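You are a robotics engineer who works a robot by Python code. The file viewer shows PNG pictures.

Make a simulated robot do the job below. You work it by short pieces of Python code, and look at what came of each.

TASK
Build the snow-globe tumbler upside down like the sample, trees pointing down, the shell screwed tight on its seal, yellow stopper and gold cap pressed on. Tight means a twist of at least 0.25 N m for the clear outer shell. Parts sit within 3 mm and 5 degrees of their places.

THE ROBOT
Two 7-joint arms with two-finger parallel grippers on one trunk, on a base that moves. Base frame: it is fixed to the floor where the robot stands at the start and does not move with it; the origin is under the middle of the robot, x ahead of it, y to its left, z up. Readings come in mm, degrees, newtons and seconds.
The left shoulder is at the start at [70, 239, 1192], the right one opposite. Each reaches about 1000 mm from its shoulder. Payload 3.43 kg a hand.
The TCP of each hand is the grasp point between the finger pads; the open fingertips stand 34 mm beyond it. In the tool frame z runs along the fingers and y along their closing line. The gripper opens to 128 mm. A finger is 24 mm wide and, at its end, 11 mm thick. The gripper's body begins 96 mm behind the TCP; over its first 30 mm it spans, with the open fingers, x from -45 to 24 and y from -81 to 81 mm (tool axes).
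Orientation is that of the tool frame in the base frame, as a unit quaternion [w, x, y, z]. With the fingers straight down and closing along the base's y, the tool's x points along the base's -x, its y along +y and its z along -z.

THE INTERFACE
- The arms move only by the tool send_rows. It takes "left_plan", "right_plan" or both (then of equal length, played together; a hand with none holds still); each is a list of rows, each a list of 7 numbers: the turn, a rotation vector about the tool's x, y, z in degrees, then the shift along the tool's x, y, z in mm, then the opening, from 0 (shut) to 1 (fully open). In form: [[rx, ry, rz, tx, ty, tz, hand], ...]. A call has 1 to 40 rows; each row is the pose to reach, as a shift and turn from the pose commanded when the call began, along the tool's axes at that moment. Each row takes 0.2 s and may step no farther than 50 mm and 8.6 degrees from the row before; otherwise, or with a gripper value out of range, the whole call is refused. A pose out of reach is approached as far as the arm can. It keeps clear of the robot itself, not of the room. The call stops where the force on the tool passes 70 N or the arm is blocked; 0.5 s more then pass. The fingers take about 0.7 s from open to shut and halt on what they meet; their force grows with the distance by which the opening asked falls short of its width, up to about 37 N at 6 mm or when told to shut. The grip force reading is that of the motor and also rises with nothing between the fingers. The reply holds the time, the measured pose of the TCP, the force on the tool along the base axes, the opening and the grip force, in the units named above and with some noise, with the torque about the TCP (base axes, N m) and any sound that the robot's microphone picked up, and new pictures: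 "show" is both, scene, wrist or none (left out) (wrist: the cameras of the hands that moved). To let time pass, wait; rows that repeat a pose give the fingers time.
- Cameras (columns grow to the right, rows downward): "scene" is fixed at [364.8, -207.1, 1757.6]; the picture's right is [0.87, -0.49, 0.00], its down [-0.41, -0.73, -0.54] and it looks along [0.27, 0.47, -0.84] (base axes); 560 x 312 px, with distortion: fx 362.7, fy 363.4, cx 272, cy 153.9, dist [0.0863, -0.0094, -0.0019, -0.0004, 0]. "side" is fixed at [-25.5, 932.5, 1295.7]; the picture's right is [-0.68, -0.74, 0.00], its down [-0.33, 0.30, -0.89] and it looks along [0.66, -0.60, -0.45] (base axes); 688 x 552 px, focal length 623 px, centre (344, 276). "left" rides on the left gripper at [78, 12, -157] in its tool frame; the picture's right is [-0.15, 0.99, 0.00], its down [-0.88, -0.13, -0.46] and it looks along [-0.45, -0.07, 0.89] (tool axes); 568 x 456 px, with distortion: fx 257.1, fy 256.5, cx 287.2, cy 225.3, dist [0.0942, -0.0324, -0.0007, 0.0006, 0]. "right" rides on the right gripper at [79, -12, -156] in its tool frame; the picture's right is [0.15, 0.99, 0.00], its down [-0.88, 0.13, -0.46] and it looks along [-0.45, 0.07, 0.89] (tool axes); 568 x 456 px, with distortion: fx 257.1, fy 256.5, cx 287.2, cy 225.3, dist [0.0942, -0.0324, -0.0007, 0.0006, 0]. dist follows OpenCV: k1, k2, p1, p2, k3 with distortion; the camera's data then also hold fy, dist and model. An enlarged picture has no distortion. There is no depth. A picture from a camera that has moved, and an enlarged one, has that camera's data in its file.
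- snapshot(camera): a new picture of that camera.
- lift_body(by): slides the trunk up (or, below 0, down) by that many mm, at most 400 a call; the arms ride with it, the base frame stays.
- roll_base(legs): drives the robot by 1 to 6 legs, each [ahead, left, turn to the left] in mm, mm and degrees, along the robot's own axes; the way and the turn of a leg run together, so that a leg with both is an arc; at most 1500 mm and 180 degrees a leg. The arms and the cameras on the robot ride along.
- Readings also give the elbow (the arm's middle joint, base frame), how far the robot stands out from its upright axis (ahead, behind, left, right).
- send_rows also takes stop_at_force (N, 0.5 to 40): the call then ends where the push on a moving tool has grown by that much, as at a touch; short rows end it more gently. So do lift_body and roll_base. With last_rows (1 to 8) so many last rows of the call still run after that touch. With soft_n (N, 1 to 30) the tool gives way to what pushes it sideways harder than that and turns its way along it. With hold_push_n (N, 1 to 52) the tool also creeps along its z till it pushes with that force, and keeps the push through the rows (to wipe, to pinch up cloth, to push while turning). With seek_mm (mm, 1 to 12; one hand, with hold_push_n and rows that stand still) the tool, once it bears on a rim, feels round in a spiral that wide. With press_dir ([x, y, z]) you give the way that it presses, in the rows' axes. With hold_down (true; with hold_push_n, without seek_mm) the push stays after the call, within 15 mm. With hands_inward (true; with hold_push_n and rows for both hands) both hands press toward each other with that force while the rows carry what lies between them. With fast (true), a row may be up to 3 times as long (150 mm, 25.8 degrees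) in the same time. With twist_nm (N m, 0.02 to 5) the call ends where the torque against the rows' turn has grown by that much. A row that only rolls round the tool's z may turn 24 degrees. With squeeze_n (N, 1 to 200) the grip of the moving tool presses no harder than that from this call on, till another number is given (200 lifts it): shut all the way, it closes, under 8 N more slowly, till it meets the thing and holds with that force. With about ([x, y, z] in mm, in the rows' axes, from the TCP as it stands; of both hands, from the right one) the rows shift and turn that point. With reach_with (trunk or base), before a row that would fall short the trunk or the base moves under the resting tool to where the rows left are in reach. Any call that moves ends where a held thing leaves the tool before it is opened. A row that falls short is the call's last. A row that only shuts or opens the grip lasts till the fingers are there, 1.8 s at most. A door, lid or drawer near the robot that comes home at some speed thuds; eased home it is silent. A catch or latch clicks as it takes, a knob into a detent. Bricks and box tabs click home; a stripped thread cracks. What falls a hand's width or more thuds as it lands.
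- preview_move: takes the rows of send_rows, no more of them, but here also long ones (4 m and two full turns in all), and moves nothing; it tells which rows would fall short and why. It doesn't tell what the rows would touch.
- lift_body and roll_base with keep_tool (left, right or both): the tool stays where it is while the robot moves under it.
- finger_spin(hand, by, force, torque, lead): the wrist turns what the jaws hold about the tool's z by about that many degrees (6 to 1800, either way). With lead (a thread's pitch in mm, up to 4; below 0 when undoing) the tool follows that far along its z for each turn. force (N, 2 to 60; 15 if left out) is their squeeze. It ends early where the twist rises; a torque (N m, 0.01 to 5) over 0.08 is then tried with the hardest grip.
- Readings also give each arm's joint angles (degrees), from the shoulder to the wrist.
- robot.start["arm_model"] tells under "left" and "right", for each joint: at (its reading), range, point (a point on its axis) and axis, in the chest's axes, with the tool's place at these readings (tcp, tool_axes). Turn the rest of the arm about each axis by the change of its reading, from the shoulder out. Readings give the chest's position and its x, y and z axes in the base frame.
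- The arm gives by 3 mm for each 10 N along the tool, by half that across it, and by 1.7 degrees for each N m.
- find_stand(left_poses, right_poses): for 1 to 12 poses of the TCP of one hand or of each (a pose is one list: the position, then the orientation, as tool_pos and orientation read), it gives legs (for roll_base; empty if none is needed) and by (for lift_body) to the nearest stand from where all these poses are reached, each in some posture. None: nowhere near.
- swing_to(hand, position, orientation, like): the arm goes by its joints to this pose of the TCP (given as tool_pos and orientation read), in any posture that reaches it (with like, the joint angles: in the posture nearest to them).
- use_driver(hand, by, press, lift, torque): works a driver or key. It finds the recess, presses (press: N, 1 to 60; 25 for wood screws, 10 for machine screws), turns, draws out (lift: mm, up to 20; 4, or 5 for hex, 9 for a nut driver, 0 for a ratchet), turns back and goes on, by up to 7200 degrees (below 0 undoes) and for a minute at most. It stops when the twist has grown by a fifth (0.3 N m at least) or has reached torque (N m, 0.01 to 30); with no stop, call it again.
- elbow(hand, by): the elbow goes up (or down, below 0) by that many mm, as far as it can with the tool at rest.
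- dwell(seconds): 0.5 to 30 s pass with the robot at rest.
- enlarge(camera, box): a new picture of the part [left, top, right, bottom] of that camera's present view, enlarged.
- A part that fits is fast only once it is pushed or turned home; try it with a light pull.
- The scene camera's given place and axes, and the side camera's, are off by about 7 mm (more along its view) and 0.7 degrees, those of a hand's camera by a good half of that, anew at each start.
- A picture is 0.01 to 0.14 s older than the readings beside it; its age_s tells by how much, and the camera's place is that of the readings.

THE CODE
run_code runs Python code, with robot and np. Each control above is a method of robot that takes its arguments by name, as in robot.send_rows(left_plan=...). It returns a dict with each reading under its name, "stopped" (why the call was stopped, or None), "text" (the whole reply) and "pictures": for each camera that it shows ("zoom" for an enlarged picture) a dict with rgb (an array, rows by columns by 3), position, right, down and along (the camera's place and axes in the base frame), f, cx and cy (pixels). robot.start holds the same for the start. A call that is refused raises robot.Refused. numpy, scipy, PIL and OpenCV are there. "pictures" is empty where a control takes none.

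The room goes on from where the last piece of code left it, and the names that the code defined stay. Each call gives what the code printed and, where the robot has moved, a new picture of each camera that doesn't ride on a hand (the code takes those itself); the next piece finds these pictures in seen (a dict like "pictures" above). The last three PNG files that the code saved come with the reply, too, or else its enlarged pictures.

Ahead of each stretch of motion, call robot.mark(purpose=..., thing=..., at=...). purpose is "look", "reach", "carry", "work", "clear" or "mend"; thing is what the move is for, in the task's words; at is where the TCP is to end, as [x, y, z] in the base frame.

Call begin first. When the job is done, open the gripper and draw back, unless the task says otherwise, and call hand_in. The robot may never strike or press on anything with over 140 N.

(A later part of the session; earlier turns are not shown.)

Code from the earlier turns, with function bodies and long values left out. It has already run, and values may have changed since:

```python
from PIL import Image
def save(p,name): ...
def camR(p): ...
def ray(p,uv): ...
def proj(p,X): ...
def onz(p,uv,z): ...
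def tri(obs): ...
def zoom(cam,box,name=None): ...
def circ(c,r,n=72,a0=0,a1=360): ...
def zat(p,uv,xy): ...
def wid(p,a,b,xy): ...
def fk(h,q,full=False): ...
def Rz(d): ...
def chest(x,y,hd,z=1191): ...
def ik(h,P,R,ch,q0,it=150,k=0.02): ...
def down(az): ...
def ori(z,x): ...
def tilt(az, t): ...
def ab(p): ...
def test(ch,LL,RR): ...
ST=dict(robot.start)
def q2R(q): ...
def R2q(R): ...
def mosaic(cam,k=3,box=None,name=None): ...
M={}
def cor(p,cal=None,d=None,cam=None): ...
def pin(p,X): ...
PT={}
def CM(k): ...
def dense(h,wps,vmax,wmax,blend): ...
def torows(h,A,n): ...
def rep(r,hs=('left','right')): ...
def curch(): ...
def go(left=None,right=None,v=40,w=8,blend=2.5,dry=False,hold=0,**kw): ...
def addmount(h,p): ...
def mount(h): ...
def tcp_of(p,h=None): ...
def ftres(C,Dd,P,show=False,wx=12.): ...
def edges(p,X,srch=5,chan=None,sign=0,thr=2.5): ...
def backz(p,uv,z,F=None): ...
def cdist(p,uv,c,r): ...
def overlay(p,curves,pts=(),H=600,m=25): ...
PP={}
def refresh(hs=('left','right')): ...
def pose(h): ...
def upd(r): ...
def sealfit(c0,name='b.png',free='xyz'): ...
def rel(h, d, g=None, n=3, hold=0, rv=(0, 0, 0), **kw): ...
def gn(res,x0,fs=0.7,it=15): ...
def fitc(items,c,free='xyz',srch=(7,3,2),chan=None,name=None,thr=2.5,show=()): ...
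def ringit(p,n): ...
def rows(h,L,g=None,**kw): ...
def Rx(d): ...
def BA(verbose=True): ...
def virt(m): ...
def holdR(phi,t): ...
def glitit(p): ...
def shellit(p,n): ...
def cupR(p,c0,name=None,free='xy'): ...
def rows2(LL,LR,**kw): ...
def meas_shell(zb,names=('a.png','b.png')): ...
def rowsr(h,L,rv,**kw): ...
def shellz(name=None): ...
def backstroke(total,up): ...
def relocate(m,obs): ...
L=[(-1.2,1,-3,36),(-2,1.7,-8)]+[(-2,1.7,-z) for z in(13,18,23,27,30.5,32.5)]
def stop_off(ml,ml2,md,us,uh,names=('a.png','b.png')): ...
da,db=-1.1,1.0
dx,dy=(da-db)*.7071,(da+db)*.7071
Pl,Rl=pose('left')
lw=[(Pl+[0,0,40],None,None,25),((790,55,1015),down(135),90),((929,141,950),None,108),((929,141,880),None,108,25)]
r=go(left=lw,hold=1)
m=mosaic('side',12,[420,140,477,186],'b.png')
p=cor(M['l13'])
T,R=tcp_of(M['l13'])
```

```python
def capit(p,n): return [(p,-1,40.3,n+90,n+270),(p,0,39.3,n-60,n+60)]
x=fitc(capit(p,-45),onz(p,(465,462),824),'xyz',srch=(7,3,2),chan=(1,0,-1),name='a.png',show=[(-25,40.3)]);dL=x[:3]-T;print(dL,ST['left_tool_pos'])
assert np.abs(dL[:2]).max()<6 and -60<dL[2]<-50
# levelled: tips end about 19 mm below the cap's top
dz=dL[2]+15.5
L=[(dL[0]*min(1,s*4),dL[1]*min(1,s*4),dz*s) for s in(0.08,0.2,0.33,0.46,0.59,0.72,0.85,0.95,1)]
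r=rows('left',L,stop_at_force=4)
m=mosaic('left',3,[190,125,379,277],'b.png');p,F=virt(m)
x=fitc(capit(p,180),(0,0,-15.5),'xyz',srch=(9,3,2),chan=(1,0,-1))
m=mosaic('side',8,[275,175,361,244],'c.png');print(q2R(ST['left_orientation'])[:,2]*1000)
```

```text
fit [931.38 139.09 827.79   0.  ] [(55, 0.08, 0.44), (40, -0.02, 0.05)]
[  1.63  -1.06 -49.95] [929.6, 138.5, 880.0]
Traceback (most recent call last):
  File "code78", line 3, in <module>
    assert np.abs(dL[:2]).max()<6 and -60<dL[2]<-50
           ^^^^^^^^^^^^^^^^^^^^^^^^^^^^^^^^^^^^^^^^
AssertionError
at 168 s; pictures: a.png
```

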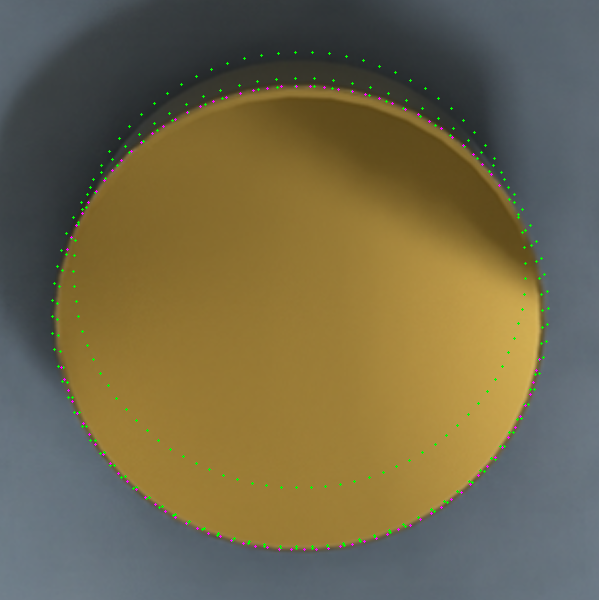

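```python
def capit(p,n): return [(p,-1.3,40.3,n+110,n+250),(p,-1.3,40.3,n-60,n+60)]
x=fitc(capit(p,-45),onz(p,(465,462),824),'xyz',srch=(5,3,2),chan=(1,0,-1),name='a.png',show=[(-25,40.3)]);dL=x[:3]-T;print(dL,ST['left_tool_pos'])
assert np.abs(dL[:2]).max()<6 and -58<dL[2]<-51
dz=dL[2]+15.5
L=[(dL[0]*min(1,s*4),dL[1]*min(1,s*4),dz*s) for s in(0.08,0.2,0.33,0.46,0.59,0.72,0.85,0.95,1)]
r=rows('left',L,stop_at_force=4)
m=mosaic('left',3,[190,125,379,277],'b.png');p,F=virt(m)
x=fitc(capit(p,180),(0,0,-15.5),'xyz',srch=(9,3,2),chan=(1,0,-1))
m=mosaic('side',8,[275,175,361,244],'c.png');print(q2R(ST['left_orientation'])[:,2]*1000)
```

```text
fit [933.3  136.85 831.95   0.  ] [(22, 0.03, 0.84), (18, -0.06, 0.51)]
[  3.56  -3.31 -45.79] [929.6, 138.5, 880.0]
Traceback (most recent call last):
  File "code79", line 3, in <module>
    assert np.abs(dL[:2]).max()<6 and -58<dL[2]<-51
           ^^^^^^^^^^^^^^^^^^^^^^^^^^^^^^^^^^^^^^^^
AssertionError
at 168 s; pictures: a.png
```

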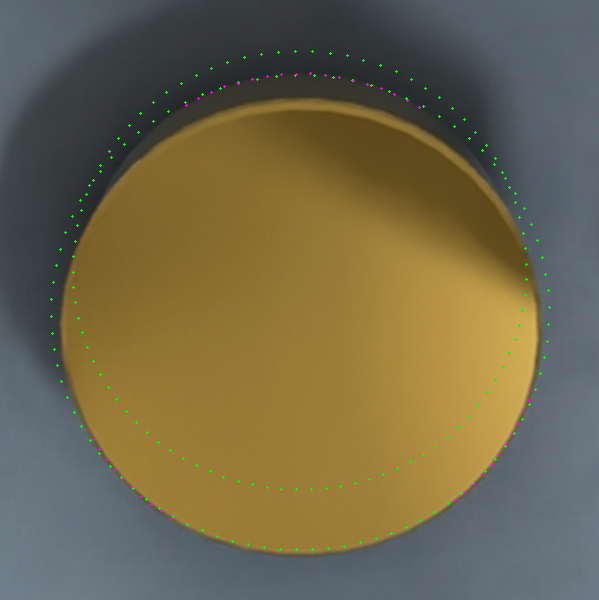

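```python
def capit(p,n): return [(p,-1.3,40.2,n+90,n+270),(p,-1.3,40.2,n-60,n+60),(p,-24.5,40.2,n-30,n+30)]
x=fitc(capit(p,-45),(930.1,140.6,824.5),'xyz',srch=(3,2,2),chan=(1,0,-1),name='a.png');dL=x[:3]-T;print(dL)
```

```text
fit [930.46 140.34 825.73   0.  ] [(60, 0.02, 0.24), (40, 0.01, 0.24), (19, 0.0, 0.01)]
[  0.71   0.18 -52.02]
at 168 s; pictures: a.png
```

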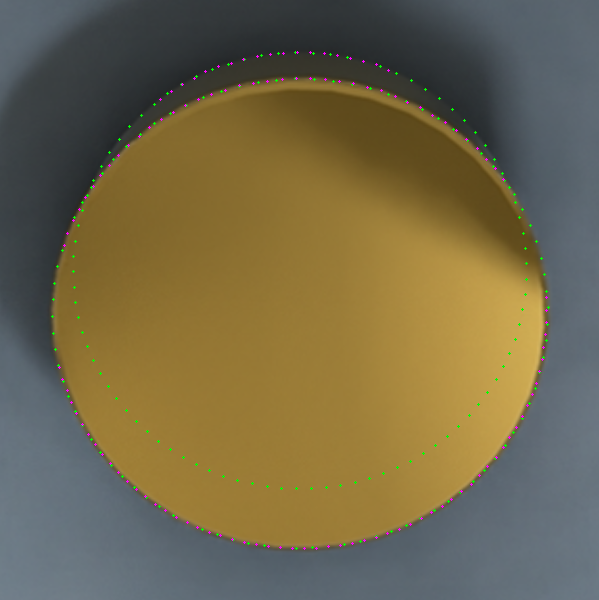

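```python
dz=-39
L=[(dL[0]*min(1,s*4),dL[1]*min(1,s*4),dz*s) for s in(0.08,0.2,0.33,0.46,0.59,0.72,0.85,0.95,1)]
r=rows('left',L,stop_at_force=4)
m=mosaic('left',3,[190,125,379,277],'b.png');p,F=virt(m)
x=fitc(capit(p,180)[:2],(0,0,-13.5),'xy',srch=(7,3,2),chan=(1,0,-1))
assert r['stopped'] is None and np.abs(x[:2]).max()<2.5
dv=F.T@np.array([x[0],x[1],0])
r=rows('left',[(*dv,92)]*2+[(*dv,0)]*3,squeeze_n=30)
M['l14']=mosaic('left',3,[190,125,379,277]);p,F=virt(M['l14'])
x=fitc([(p,-1.3,40.2,-70,70)]+capit(p,180)[1:],(0,0,-13.5),'xyz',srch=(4,3,2),chan=(1,0,-1),name='a.png');CP=x[:3].copy()
m=mosaic('side',8,[275,175,361,244],'c.png');print(q2R(ST['left_orientation'])[:,2]*1000)
```

```text
t 170.0 stopped: None chest [138.3, -44.0, 1190.1]
  left [928.81 141.63 839.2 ] z [-0.002, -0.002, -1.0] az 135.1 F [1.1, 0.4, -1.1] T [-0.01, -0.02, -0.05] w 107.5 g 0.1 
    q [74.2, 50.6, -80.0, 74.4, -99.0, 85.0, -1.2] elb [659.9, 347.8, 1114.8]
  * left joints allow a turn about the tool's z of [170.0, -170.0]
    reading [929.1, 140.3, 840.6]
fit [ -0.94  -0.2  -13.5    0.  ] [(56, 0.03, 0.26), (40, 0.13, 0.51)]
t 172.5 stopped: None chest [138.4, -44.0, 1190.1]
  left [931.89 140.74 839.1 ] z [-0.005, 0.002, -1.0] az 135.1 F [0.5, -0.3, -0.9] T [-0.01, -0.02, 0.0] w 81.0 g 29.8 
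    q [74.3, 50.2, -80.1, 73.9, -99.1, 85.3, -1.4] elb [662.0, 345.3, 1114.2]
  * left_mean force [-0.04, -0.02, 0.0]
  * right_mean force [-0.4, -0.38, 0.4]
  * left joints allow a turn about the tool's z of [170.0, -170.0]
    reading [930.3, 139.7, 841.1]
fit [ -0.01  -0.   -12.75   0.  ] [(46, 0.01, 0.24), (40, 0.02, 0.49), (20, 0.02, 0.03)]
[  -8.48    5.67 -999.95]
at 173 s; pictures: scene, side, b.png, a.png, c.png
```

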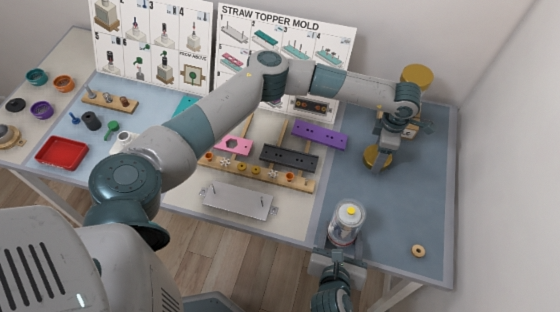

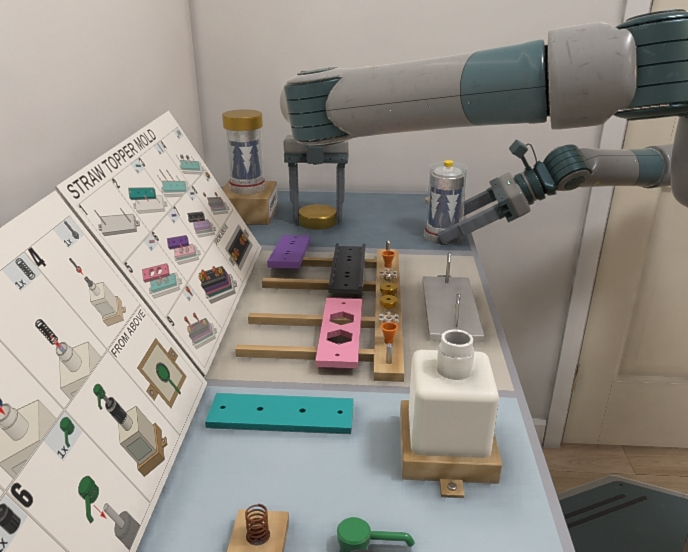

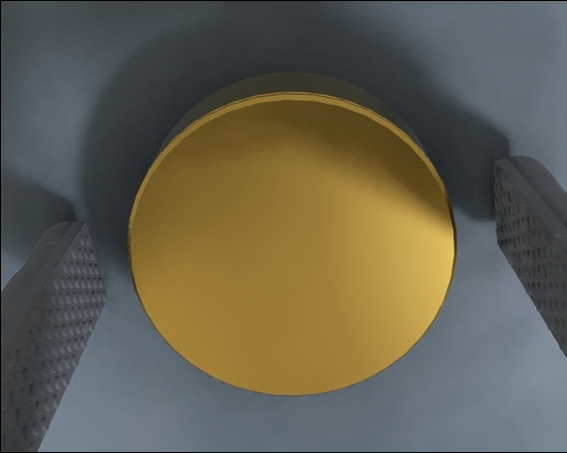

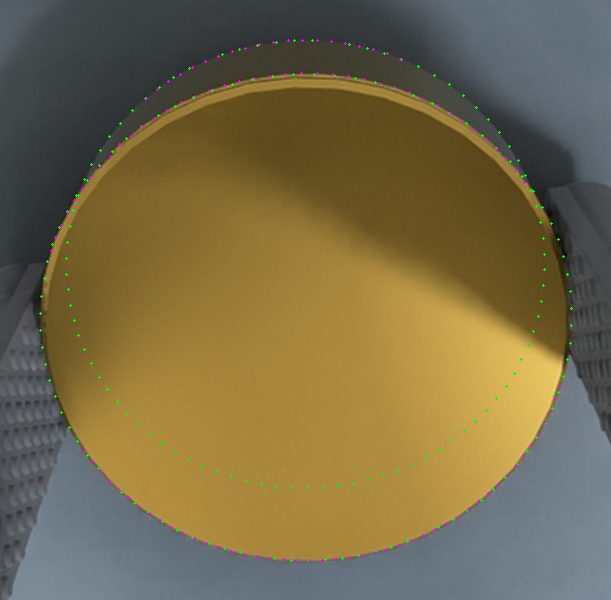

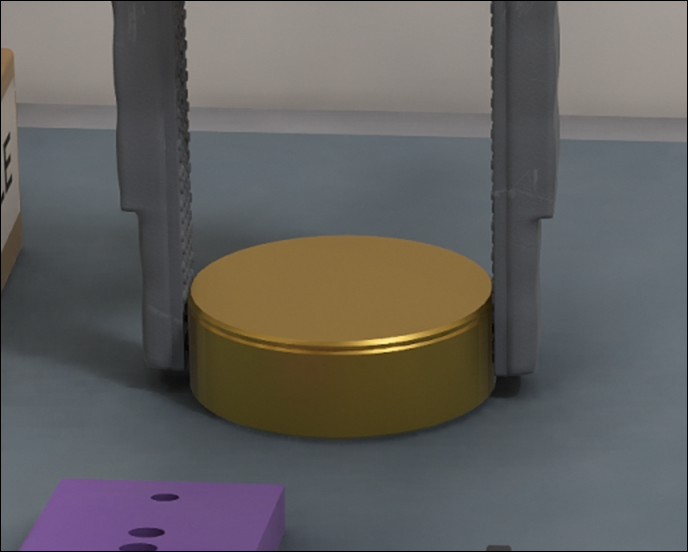

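```python
robot.mark(purpose='carry',thing='gold cap',at=[702,1,972])
PP['left']=(np.array([930.6,140.4,840]),pose('left')[1])
lw=[((928,139,920),None,None),((790,55,1030),None,None),((701.5,0.8,1025),None,None,30),((701.5,0.8,992),None,None,12)]
r=go(left=lw,hold=1)
M['l15']=mosaic('left',3,[190,100,379,277],'a.png')
M['d30']=mosaic('side',10,[414,138,482,193],'b.png')
M['s30']=mosaic('scene',8,[314,188,384,250],'c.png');print(ST['left_tool_pos'],q2R(ST['left_orientation'])[:,2]*1000)
```

```text
t 176.1 stopped: None chest [138.5, -44.1, 1187.9]
  left [702.02   0.09 992.86] z [-0.006, 0.001, -1.0] az 135.1 F [0.3, 0.5, -0.9] T [0.03, 0.0, -0.01] w 81.0 g 29.2 
    q [85.2, 48.4, -76.2, 120.4, -87.5, 100.6, 47.3] elb [678.1, 329.9, 1169.8]
  * left joints allow a turn about the tool's z of [210.0, -120.0]
[699.8, -0.7, 993.6] [  -8.48    5.67 -999.95]
at 176 s; pictures: scene, side, a.png, b.png, c.png
```

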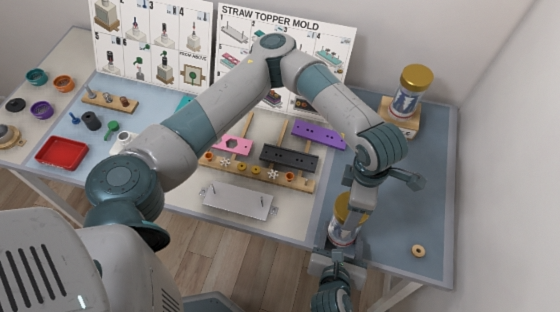

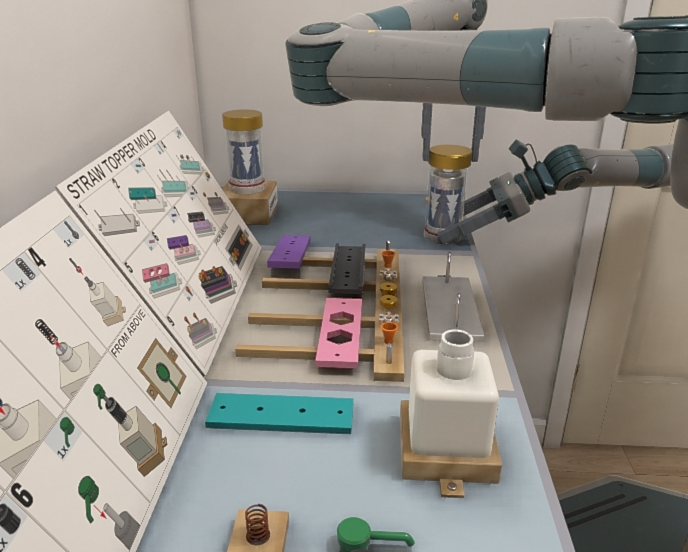

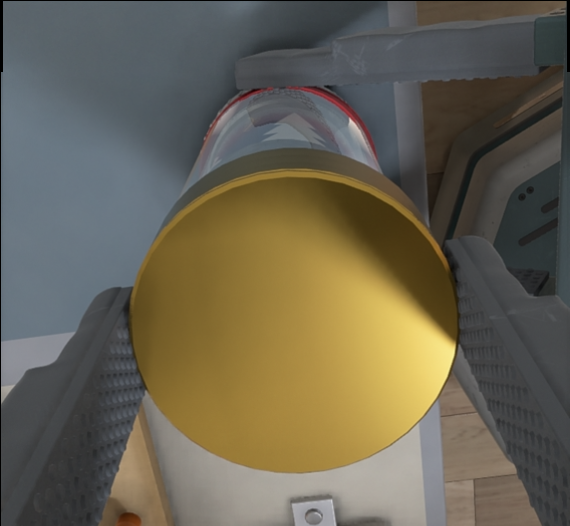

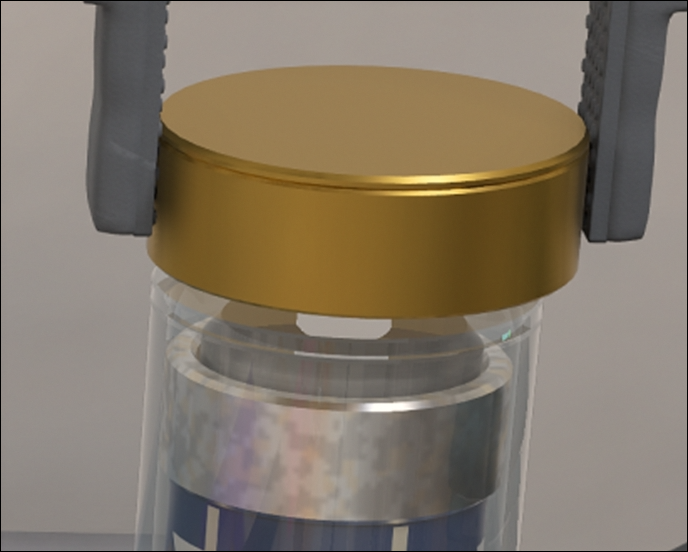

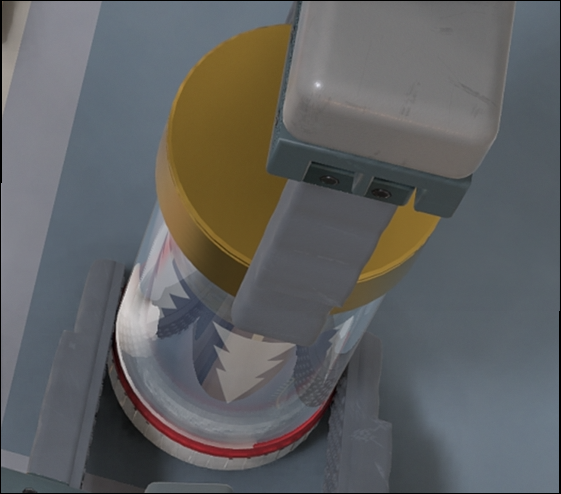

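```python
def sil(p,c,r,zs,sg):
    v=np.array(c[:2])-p['position'][:2];D_=np.linalg.norm(v);u=v/D_;n=np.array([-u[1],u[0]])
    xy=np.array(c[:2])-u*r*r/D_+sg*n*r*np.sqrt(1-(r/D_)**2);return np.c_[np.tile(xy,(len(zs),1)),zs]
def fitsil(items,c,r,free=(0,1,2)):
    x=np.array([c[0],c[1],r],float);free=list(free)
    for sr in(6,3,2):
        E=[edges(p,sil(p,x,x[2],np.linspace(z0,z1,20),sg),sr,thr=1) for p,z0,z1,sg in items]
        def res(y,sep=False):
            z=x.copy();z[free]=y;o=[]
            for (p,z0,z1,sg),e in zip(items,E):
                a,b=pin(p,sil(p,z,z[2],[z0,z1],sg));t=(b-a)/np.linalg.norm(b-a);o.append((e-a)@[t[1],-t[0]])
            return o if sep else np.concatenate(o)
        x[free]=gn(res,x[free])
    print('sil',x,[(len(a),round(float(np.median(a)),2),round(float(np.std(a)),2)) for a in res(x[free],True)]);return x
d=cor(M['d30']);s_=cor(M['s30'])
cp=fitc([(d,-0.3,39.8,260,370),(d,-25.5,40.5,60,200),(s_,-1,40.4,115,160),(s_,-25.5,40.5,180,205),(s_,-25.5,40.5,265,290)],(698.5,0,979.5),'xyz',srch=(8,4,2),chan=(1,0,-1),name='a.png')
sh=fitsil([(d,905,942,1),(d,905,942,-1),(s_,860,935,1),(s_,860,935,-1)],(701,0),37.2)
print(sh[:2]-cp[:2],ab(np.r_[sh[:2]-cp[:2],0]))
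m=mosaic('right',2,[190,0,474,228],'b.png')
```

```text
fit [697.59   0.5  979.1    0.  ] [(28, 0.03, 0.17), (14, -0.15, 0.15), (8, 0.03, 0.05), (8, -1.9, 1.9)]
sil [700.36   0.68  36.99] [(20, -0.0, 0.2), (20, 0.13, 0.22), (15, 0.24, 0.37), (15, -0.25, 0.49)]
[2.77 0.18] [ 2.09 -1.83  0.  ]
at 176 s; pictures: a.png, b.png
```

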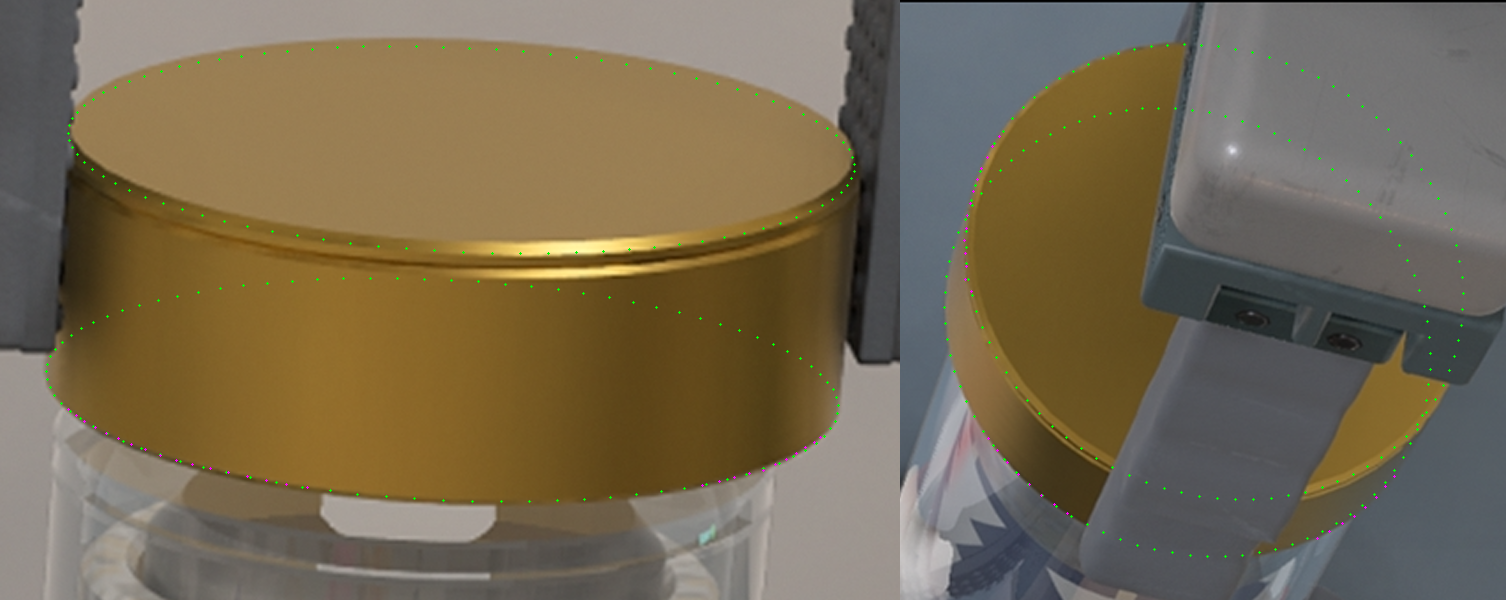

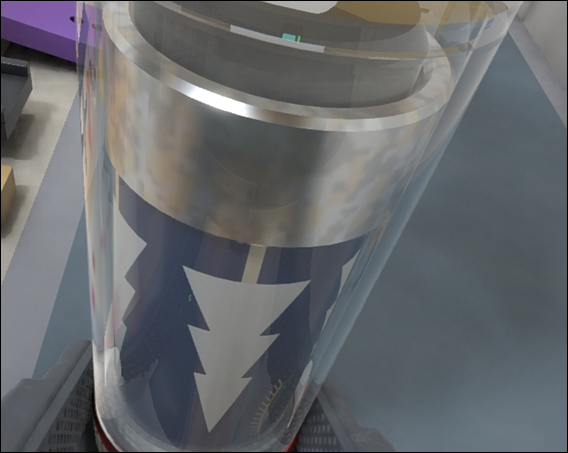

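```python
def capfit(d,s_,c0,name=None): return fitc([(d,-0.3,39.8,260,370),(d,-26.3,40.5,60,200),(s_,-1.2,40.5,75,160),(s_,-26.3,40.5,170,205),(s_,-26.3,40.5,270,300)],c0,'xyz',srch=(4,3,2),name=name)
cp=capfit(d,s_,(697.6,0.5,980),'a.png');print(sh[:2]-cp[:2])
p=cor(M['l15']);T,R=tcp_of(M['l15'])
q,T2,R2=relocate(M['l15'],dict(sR=(314,517)))
q12,T12,R12=relocate(M['l12'],dict(sR=(317.5,444)))
print('cap',T2+R2@[0,0,38],'stopper when seated',T12+R12@[-0.5,-0.2,30])
```

```text
fit [697.56   0.31 979.96   0.  ] [(36, -0.09, 0.11), (26, -0.41, 0.79), (27, -0.09, 0.1), (11, 0.05, 0.08), (8, -1.27, 1.27)]
[2.8  0.37]
reloc [ 1.77  1.26 -0.29 -0.1   0.13 -0.02] 0.08814476842310626
reloc [ 0.39  1.08 -0.24 -0.08  0.03 -0.  ] 0.05250769780857922
cap [699.21  -0.17 955.85] stopper when seated [699.59   2.08 952.93]
at 176 s; pictures: a.png
```

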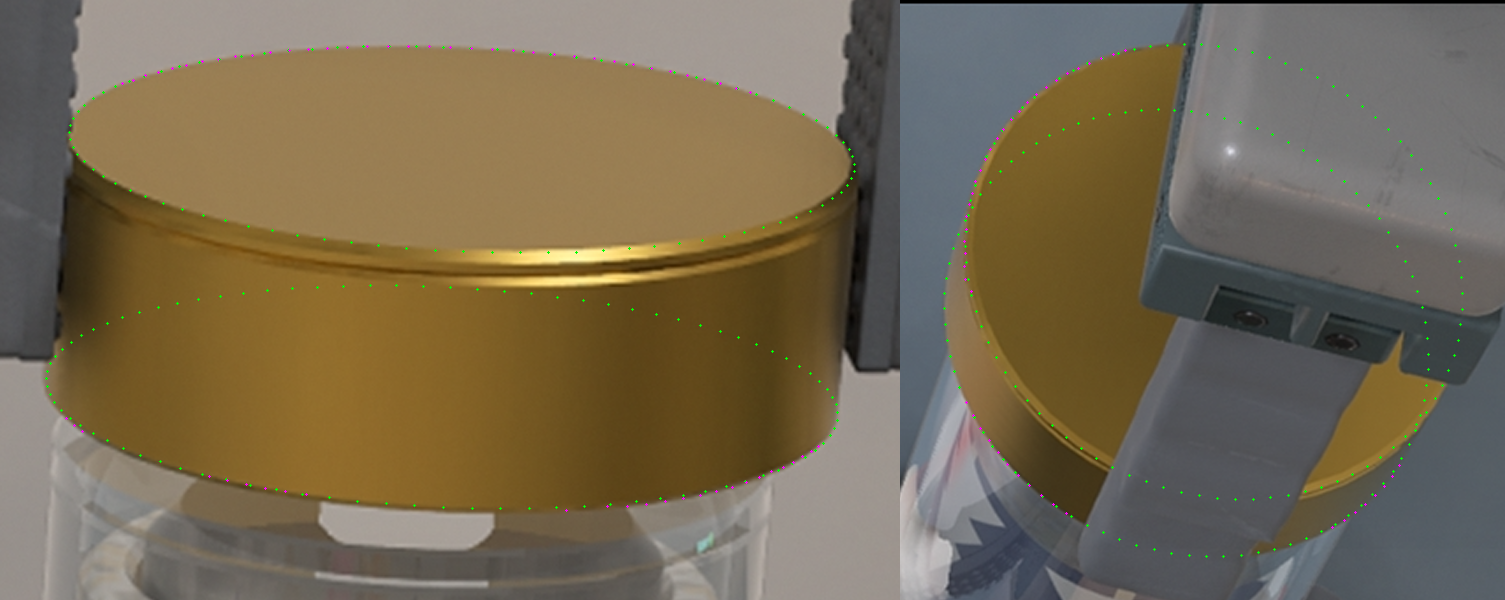

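```python
r=rows('left',[(2.7,0.5,-z) for z in(1,3,4.5,6,7,8,9.5,11,13,15,17,18.5,20,21,22,23,24,25)],stop_at_force=10)
M['d31']=mosaic('side',10,[414,138,482,193],'b.png')
M['s31']=mosaic('scene',8,[314,188,384,250],'c.png')
```

```text
t 179.9 stopped: stopped in row 17 (left hand): the force on the tool changed by as much as was asked; the commanded pose now lies on the row's line, as far along as the tool got chest [138.2, -44.1, 1187.8]
  left [702.49   1.07 975.08] z [-0.004, 0.002, -1.0] az 135.1 F [0.6, -0.9, 1.3] T [0.01, 0.03, -0.02] w 81.0 g 29.3 
    q [83.5, 48.6, -76.8, 120.1, -89.5, 99.5, 46.5] elb [672.6, 332.5, 1157.6]
  * left joints allow a turn about the tool's z of [210.0, -120.0]
  * stopped in row 17 (left hand) the force on the tool changed by as much as was asked; the commanded pose now lies on the row's line, as far along as the tool got
    reading [702.4, 0.1, 976.4]
at 180 s; pictures: scene, side, b.png, c.png
```

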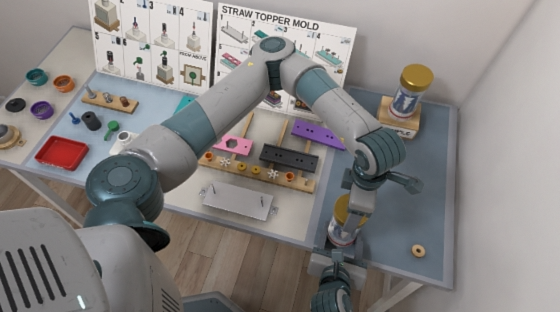

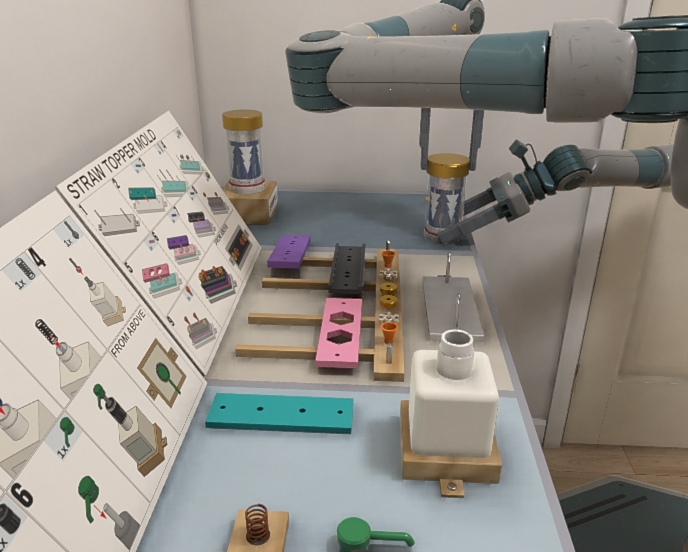

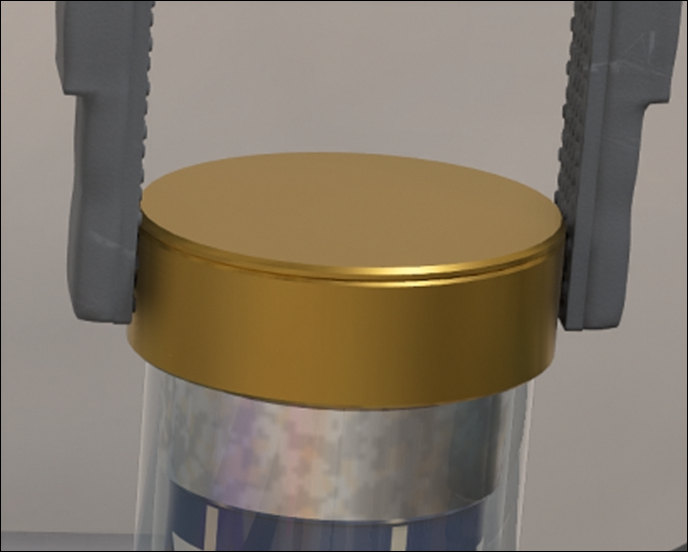

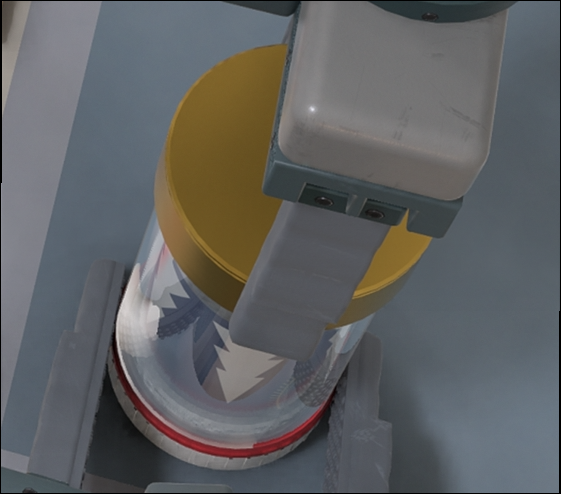

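```python
cp=capfit(cor(M['d31']),cor(M['s31']),(700.3,0.7,962.5))
d=cor(M['d14']);st_=fitc([(d,-0.3,39.8,270,380),(d,-26.3,40.5,80,210)],PT['samp'],'yz',srch=(5,3,2))
sb=fitc([(d,0,38.1,150,225)],st_[:3]-[0,0,157],'z',srch=(7,3,2));print('sample height',st_[2]-sb[2],'ours',cp[2]-801.2)
assert np.abs(cp[:2]-sh[:2]).max()<1.3
robot.mark(purpose='work',thing='gold cap',at=[702,1,972])
r=rows('left',[(0,0,-z) for z in(2,4,5.5,7,8.5,10,11,12)],stop_at_force=30,squeeze_n=37)
M['d32']=mosaic('side',10,[414,138,482,193],'b.png')
M['s32']=mosaic('scene',8,[314,188,384,250],'c.png')
```

```text
fit [700.6    0.99 962.3    0.  ] [(36, -0.11, 0.13), (26, -0.28, 0.66), (26, -0.09, 0.14), (11, -0.17, 0.18), (8, -1.39, 1.39)]
fit [1065.13  216.66 1019.01    0.  ] [(4, -0.04, 0.21)]
fit [1065.13  216.66  861.32    0.  ] [(15, 0.08, 0.92)]
sample height 157.69128462244703 ours 161.1002110143197
t 181.8 stopped: None chest [138.1, -43.6, 1186.8]
  left [703.63   1.32 971.76] z [-0.005, -0.0, -1.0] az 135.5 F [-5.1, 0.2, 18.8] T [0.05, 0.11, 0.2] w 81.2 g 30.3 
    q [82.9, 48.6, -76.9, 119.8, -90.1, 99.1, 46.5] elb [675.7, 333.9, 1154.3]
  * left joints allow a turn about the tool's z of [210.0, -120.0]
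  * heard snap
    reading [702.4, -0.2, 972.5]
at 182 s; pictures: scene, side, b.png, c.png
```

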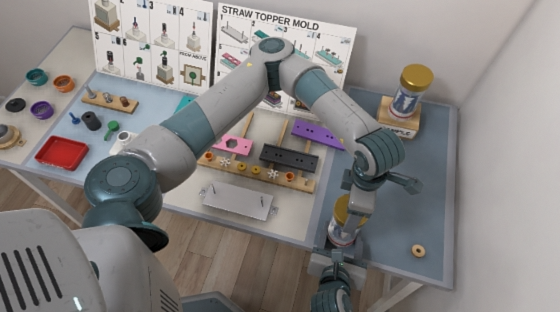

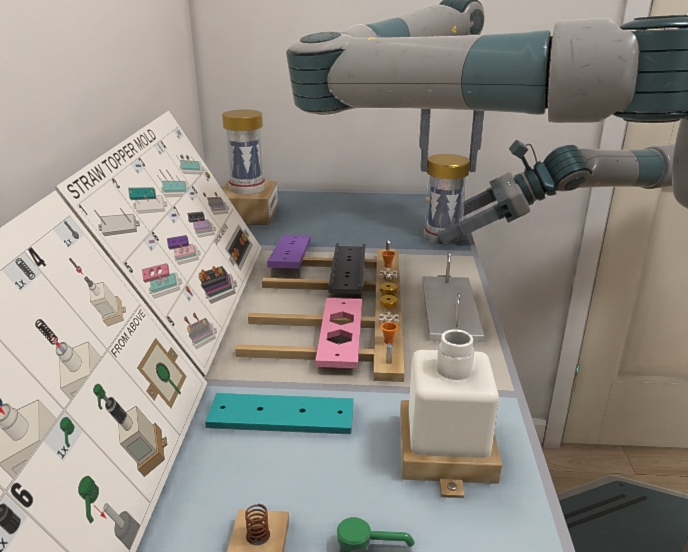

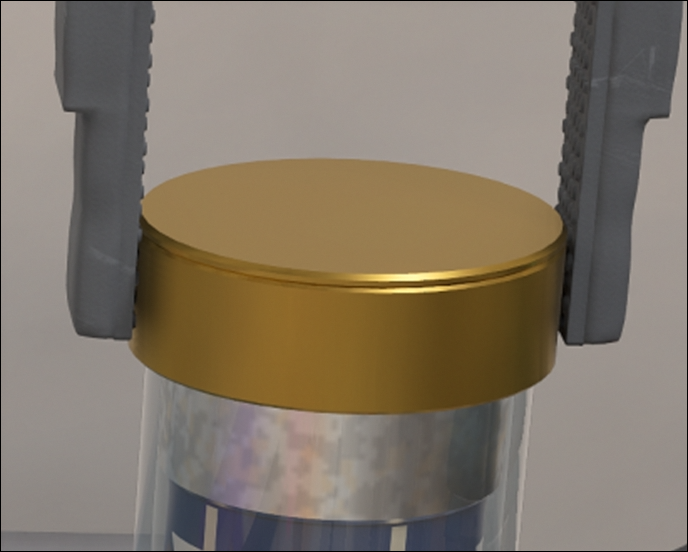

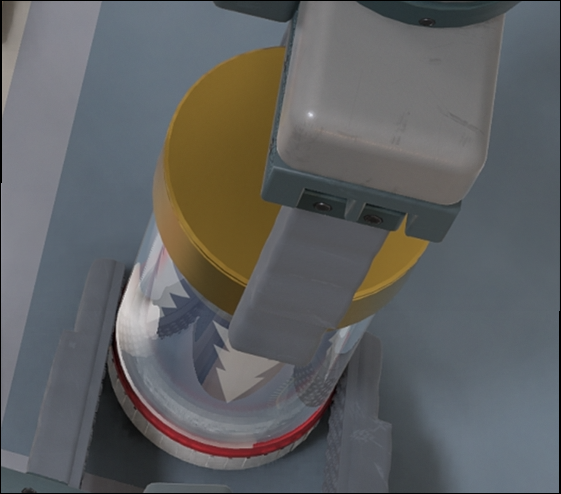

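```python
d=cor(M['d14']);s_=cor(M['s13'])
st_=fitc([(d,-0.3,39.8,270,380),(d,-26.3,40.5,80,210),(s_,-1,40.4,-40,110),(s_,-26.3,40.5,160,270)],PT['samp']+[0,0,1.2],'xyz',srch=(7,3,2),name='a.png')
sg=fitc([(d,0,33,100,200)],st_[:3]-[0,0,51],'z',srch=(7,3,2),chan=(1,1,0))
sb=fitc([(d,0,38.1,150,225)],st_[:3]-[0,0,159],'z',srch=(7,3,2),name='b.png',show=[(14,38.1),(17,38.2)])
print('sample: top-base',st_[2]-sb[2],'top-glitter bottom',st_[2]-sg[2])
d=cor(M['d32']);cp=capfit(d,cor(M['s32']),(700.6,1,961.1))
og=fitc([(d,0,33,80,180)],cp[:3]-[0,0,51.5],'z',srch=(7,3,2),chan=(1,1,0));print('ours',cp[2]-801.3,cp[2]-og[2])
```

```text
fit [1066.97  220.43 1020.89    0.  ] [(36, -0.14, 0.5), (15, -1.01, 1.23), (50, -0.45, 0.45), (36, -0.29, 0.29)]
fit [1066.97  220.43  970.54    0.  ] [(30, 0.03, 0.62)]
fit [1066.97  220.43  860.64    0.  ] [(24, -0.14, 0.51)]
sample: top-base 160.25208305860372 top-glitter bottom 50.350204295323465
fit [700.3    1.03 961.08   0.  ] [(36, -0.31, 0.31), (34, -1.18, 1.18), (26, -0.04, 0.21), (11, -0.25, 0.25), (8, -1.44, 1.44)]
fit [700.3    1.03 911.09   0.  ] [(26, -0.07, 0.38)]
ours 159.77977212896167 49.99269402393213
at 182 s; pictures: a.png, b.png
```

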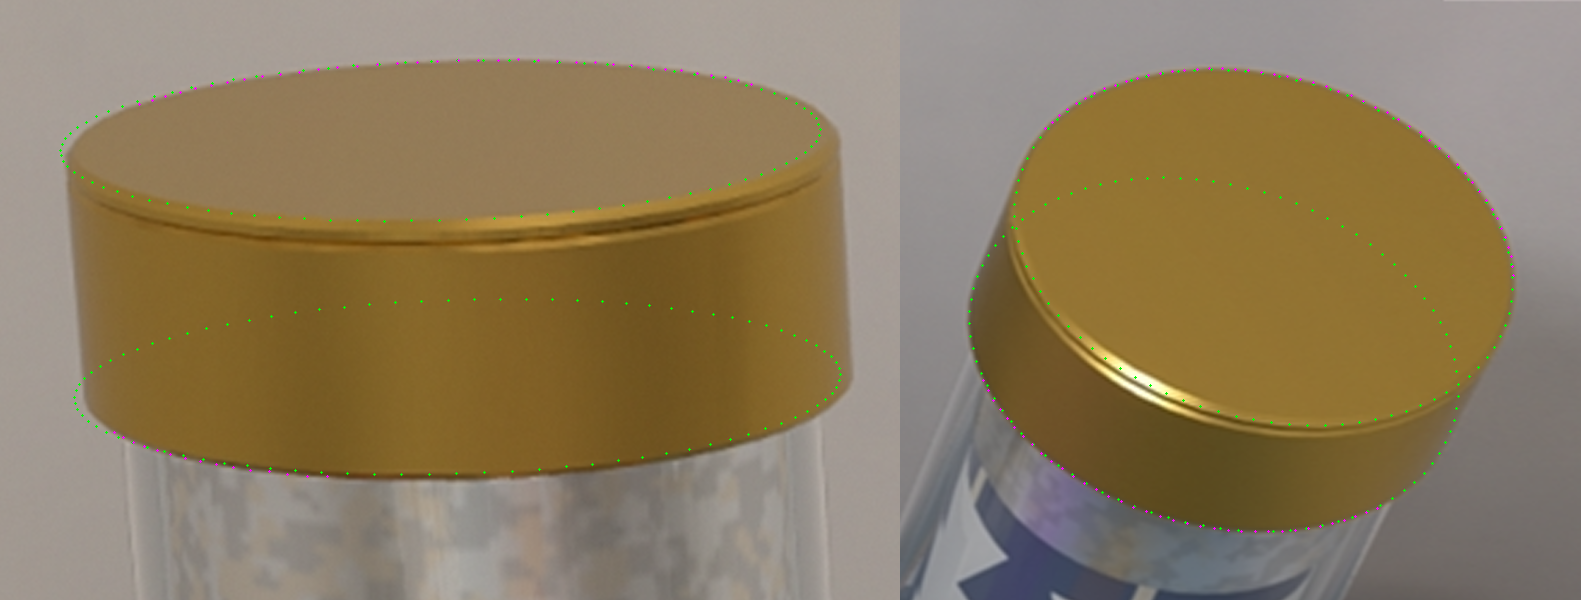

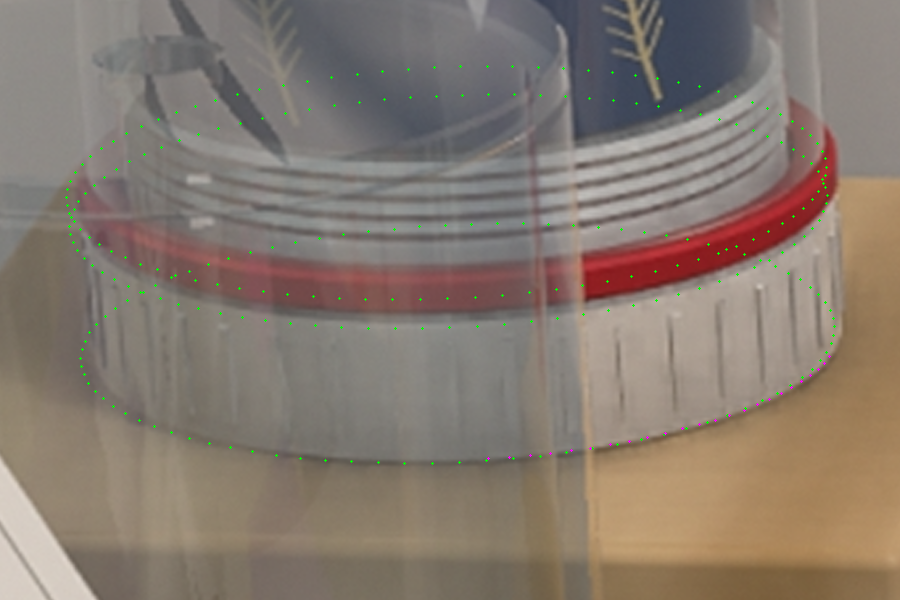

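```python
r=rows('left',[(-0.3,0,z) for z in(2.5,5,7,8.5,8.5,8.5)]);rep(r,['right'])
m=mosaic('side',6,[390,135,504,245],'a.png')
cp=capfit(cor(mosaic('side',10,[414,138,482,193])),cor(mosaic('scene',8,[314,188,384,250],'b.png')),(700.6,1,961.3))
```

```text
t 183.4 stopped: None chest [139.4, -42.6, 1187.7]
  left [703.42  -0.16 970.44] z [-0.005, -0.002, -1.0] az 135.2 F [-0.5, -0.6, 0.6] T [-0.03, -0.06, 0.13] w 80.7 g 36.7 
    q [82.9, 48.7, -76.8, 120.2, -90.0, 99.1, 46.6] elb [676.0, 331.1, 1156.6]
  * left_mean force [-0.49, -0.97, 0.26]
  * right_mean force [-0.2, 1.11, 0.26]
  * left joints allow a turn about the tool's z of [210.0, -120.0]
    reading [702.4, -0.1, 972.4]
t 183.4 stopped: None chest [139.4, -42.6, 1187.7]
  right [688.41 -12.42 831.5 ] z [0.629, 0.591, -0.505] az -136.8 F [-0.2, 1.5, -0.2] T [0.0, 0.0, -0.17] w 76.2 g 28.4 
    q [52.2, 12.5, -86.1, 109.7, -162.6, 47.2, 42.2] elb [410.1, -467.0, 930.8]
  * left_mean force [-0.49, -0.97, 0.26]
  * right_mean force [-0.2, 1.11, 0.26]
  * left joints allow a turn about the tool's z of [210.0, -120.0]
fit [700.22   1.17 961.16   0.  ] [(36, -0.07, 0.13), (22, -0.34, 0.56), (25, -0.12, 0.13), (11, -0.17, 0.17), (9, -1.36, 1.36)]
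at 183 s; pictures: scene, side, a.png, b.png
```

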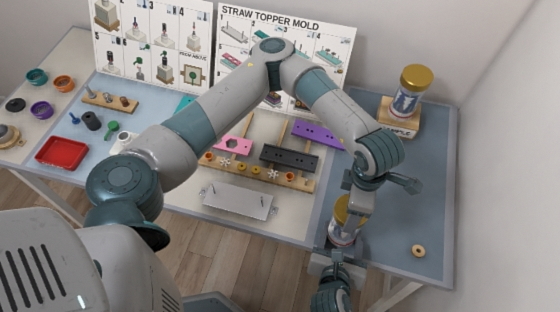

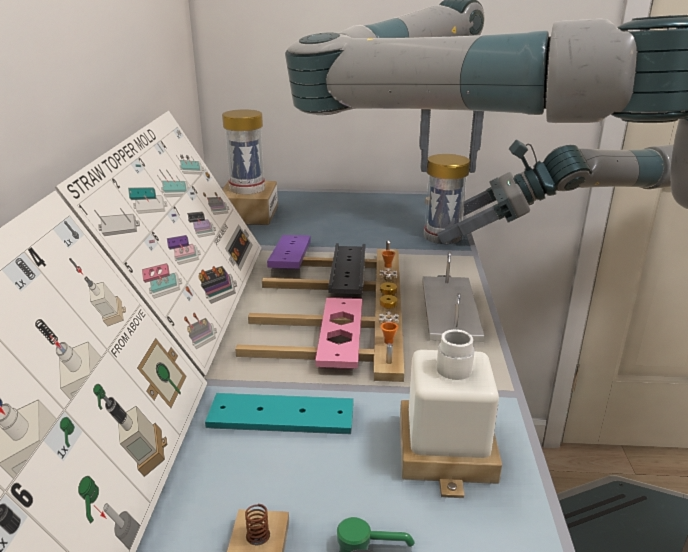

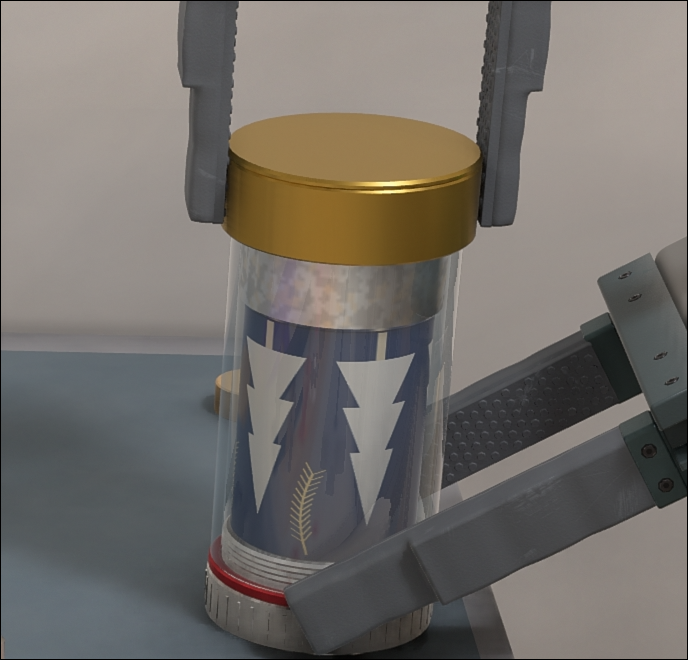

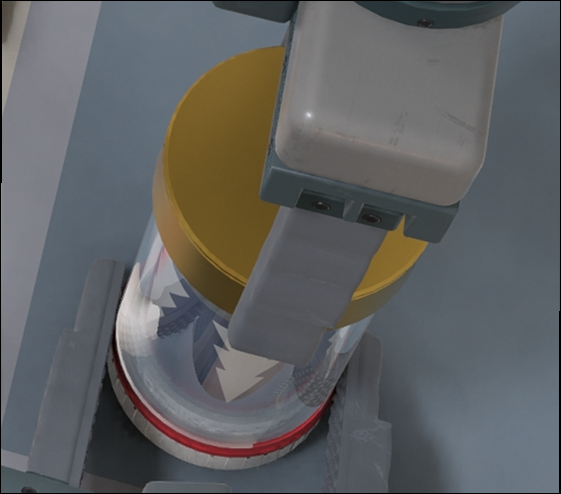

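```python
r=rows('left',[(0,0,z) for z in(1.2,2.5,2.5,2.5)])
d=cor(mosaic('side',10,[414,138,482,193],'a.png'))
cp=capfit(d,cor(mosaic('scene',8,[314,188,384,250],'b.png')),(700.3,1.1,961.8))
og=fitc([(d,0,33,80,180)],cp[:3]-[0,0,50],'z',srch=(7,3,2),chan=(1,1,0));print('top-glitter',cp[2]-og[2])
```

```text
t 184.3 stopped: None chest [139.6, -42.7, 1187.7]
  left [704.03   2.61 970.66] z [-0.005, -0.004, -1.0] az 135.3 F [-0.1, -1.0, -2.1] T [-0.11, -0.02, 0.16] w 80.7 g 36.0 
    q [82.9, 48.8, -76.7, 120.2, -89.9, 99.1, 46.5] elb [674.8, 334.9, 1156.8]
  * left_mean force [-0.66, -1.86, -2.21]
  * right_mean force [0.02, 1.16, 0.82]
  * left joints allow a turn about the tool's z of [210.0, -120.0]
    reading [702.7, 0.2, 972.4]
fit [700.43   1.55 961.32   0.  ] [(36, 0.03, 0.04), (19, -0.29, 0.53), (27, 0.01, 0.24), (11, -0.02, 0.03), (9, -1.51, 1.51)]
fit [700.43   1.55 911.22   0.  ] [(27, -0.07, 0.56)]
top-glitter 50.10070894332091
at 184 s; pictures: scene, side, a.png, b.png
```

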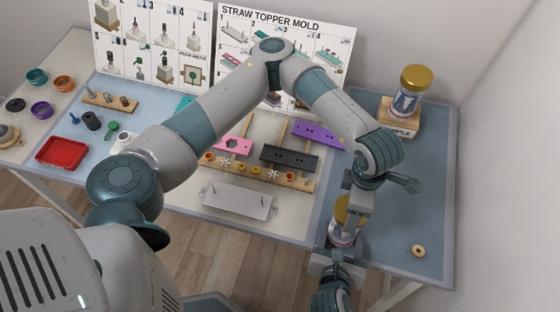

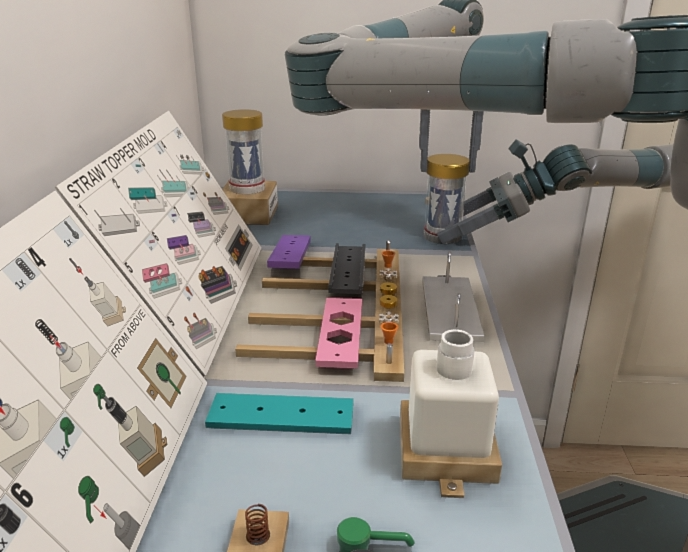

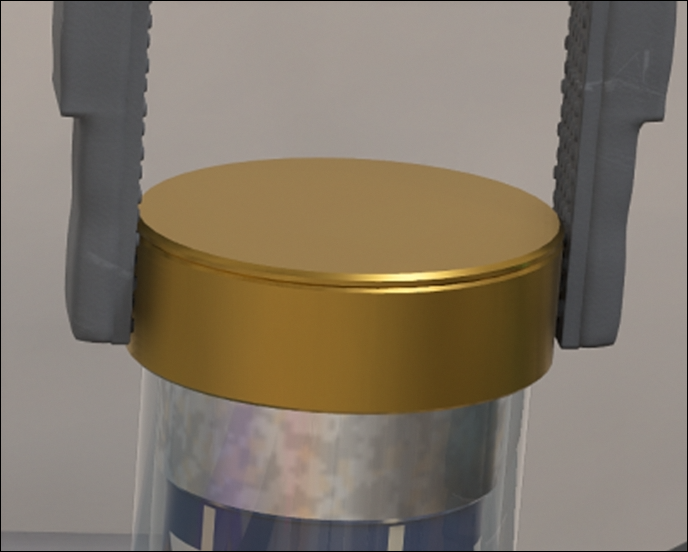

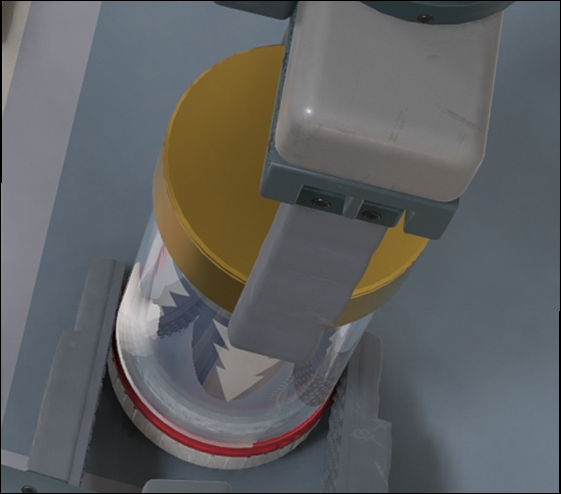

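```python
robot.mark(purpose='clear',thing='snow-globe tumbler',at=[685,70,1100])
r=rows('left',[(0,0,-2,0),(0,0,-2,112),(0,0,-2,112)])
assert r['left_grip_width']>100
r=rows('right',[(0,0,0,106),(0,0,0,106)])
assert r['right_grip_width']>95
Pl,_=pose('left');Pr,Rr=pose('right')
r=go(left=[(Pl+[0,0,85],None,None,30),((685,70,1100),None,None,30)],right=[(Pr-Rr[:,2]*105,None,None,25)],blend=2)
mf=mosaic('side',6,[390,135,504,245]);ms=mosaic('side',6,[190,95,304,205])
Image.fromarray(np.hstack([ms['rgb'][:650,120:560],mf['rgb'][:650,120:560]])).save('a.png')
M['sF']=mosaic('scene',4,[100,10,465,290],'b.png')
m=mosaic('right',3,[200,0,389,215],'c.png')
```

```text
t 185.2 stopped: None chest [139.4, -42.6, 1187.7]
  left [702.67   1.75 969.05] z [-0.002, 0.003, -1.0] az 135.3 F [-0.1, 0.1, 0.2] T [0.0, 0.02, 0.0] w 111.6 g 0.0 
    q [82.9, 48.6, -76.9, 120.3, -90.2, 99.4, 46.7] elb [672.0, 332.4, 1157.1]
  * left_mean force [-0.1, 0.04, -0.16]
  * right_mean force [0.13, 0.22, -0.02]
  * left joints allow a turn about the tool's z of [210.0, -120.0]
    reading [702.9, 0.6, 971.3]
t 186.0 stopped: None chest [139.4, -42.7, 1187.7]
  right [688.89 -13.49 831.44] z [0.626, 0.592, -0.508] az -136.5 F [1.6, -0.4, -1.0] T [-0.01, 0.0, -0.02] w 105.6 g 0.1 
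    q [52.4, 12.6, -86.3, 109.5, -162.2, 46.9, 42.0] elb [412.2, -465.0, 929.7]
  * left_mean force [-0.14, 0.04, 0.33]
  * right_mean force [-0.02, 0.29, -0.24]
  * right joints allow a turn about the tool's z of [130.0, -220.0]
    reading [686.6, -14.0, 831.2]
t 188.2 stopped: None chest [139.0, -42.8, 1187.8]
  left [ 687.59   69.95 1101.68] z [-0.002, 0.001, -1.0] az 135.1 F [-0.4, -0.7, -0.3] T [0.04, 0.03, 0.01] w 111.6 g 0.0 
    q [101.5, 57.2, -78.0, 121.9, -72.9, 104.9, 43.1] elb [636.3, 392.6, 1245.6]
  right [621.98 -73.27 883.79] z [0.625, 0.592, -0.508] az -136.5 F [0.7, 0.4, 0.1] T [0.01, 0.01, 0.03] w 105.6 g 0.0 
    q [54.0, 22.9, -84.4, 127.5, -160.3, 54.6, 44.1] elb [377.3, -538.8, 948.8]
  * left joints allow a turn about the tool's z of [210.0, -130.0]
  * right joints allow a turn about the tool's z of [170.0, -220.0]
at 188 s; pictures: scene, side, a.png, b.png, c.png
```

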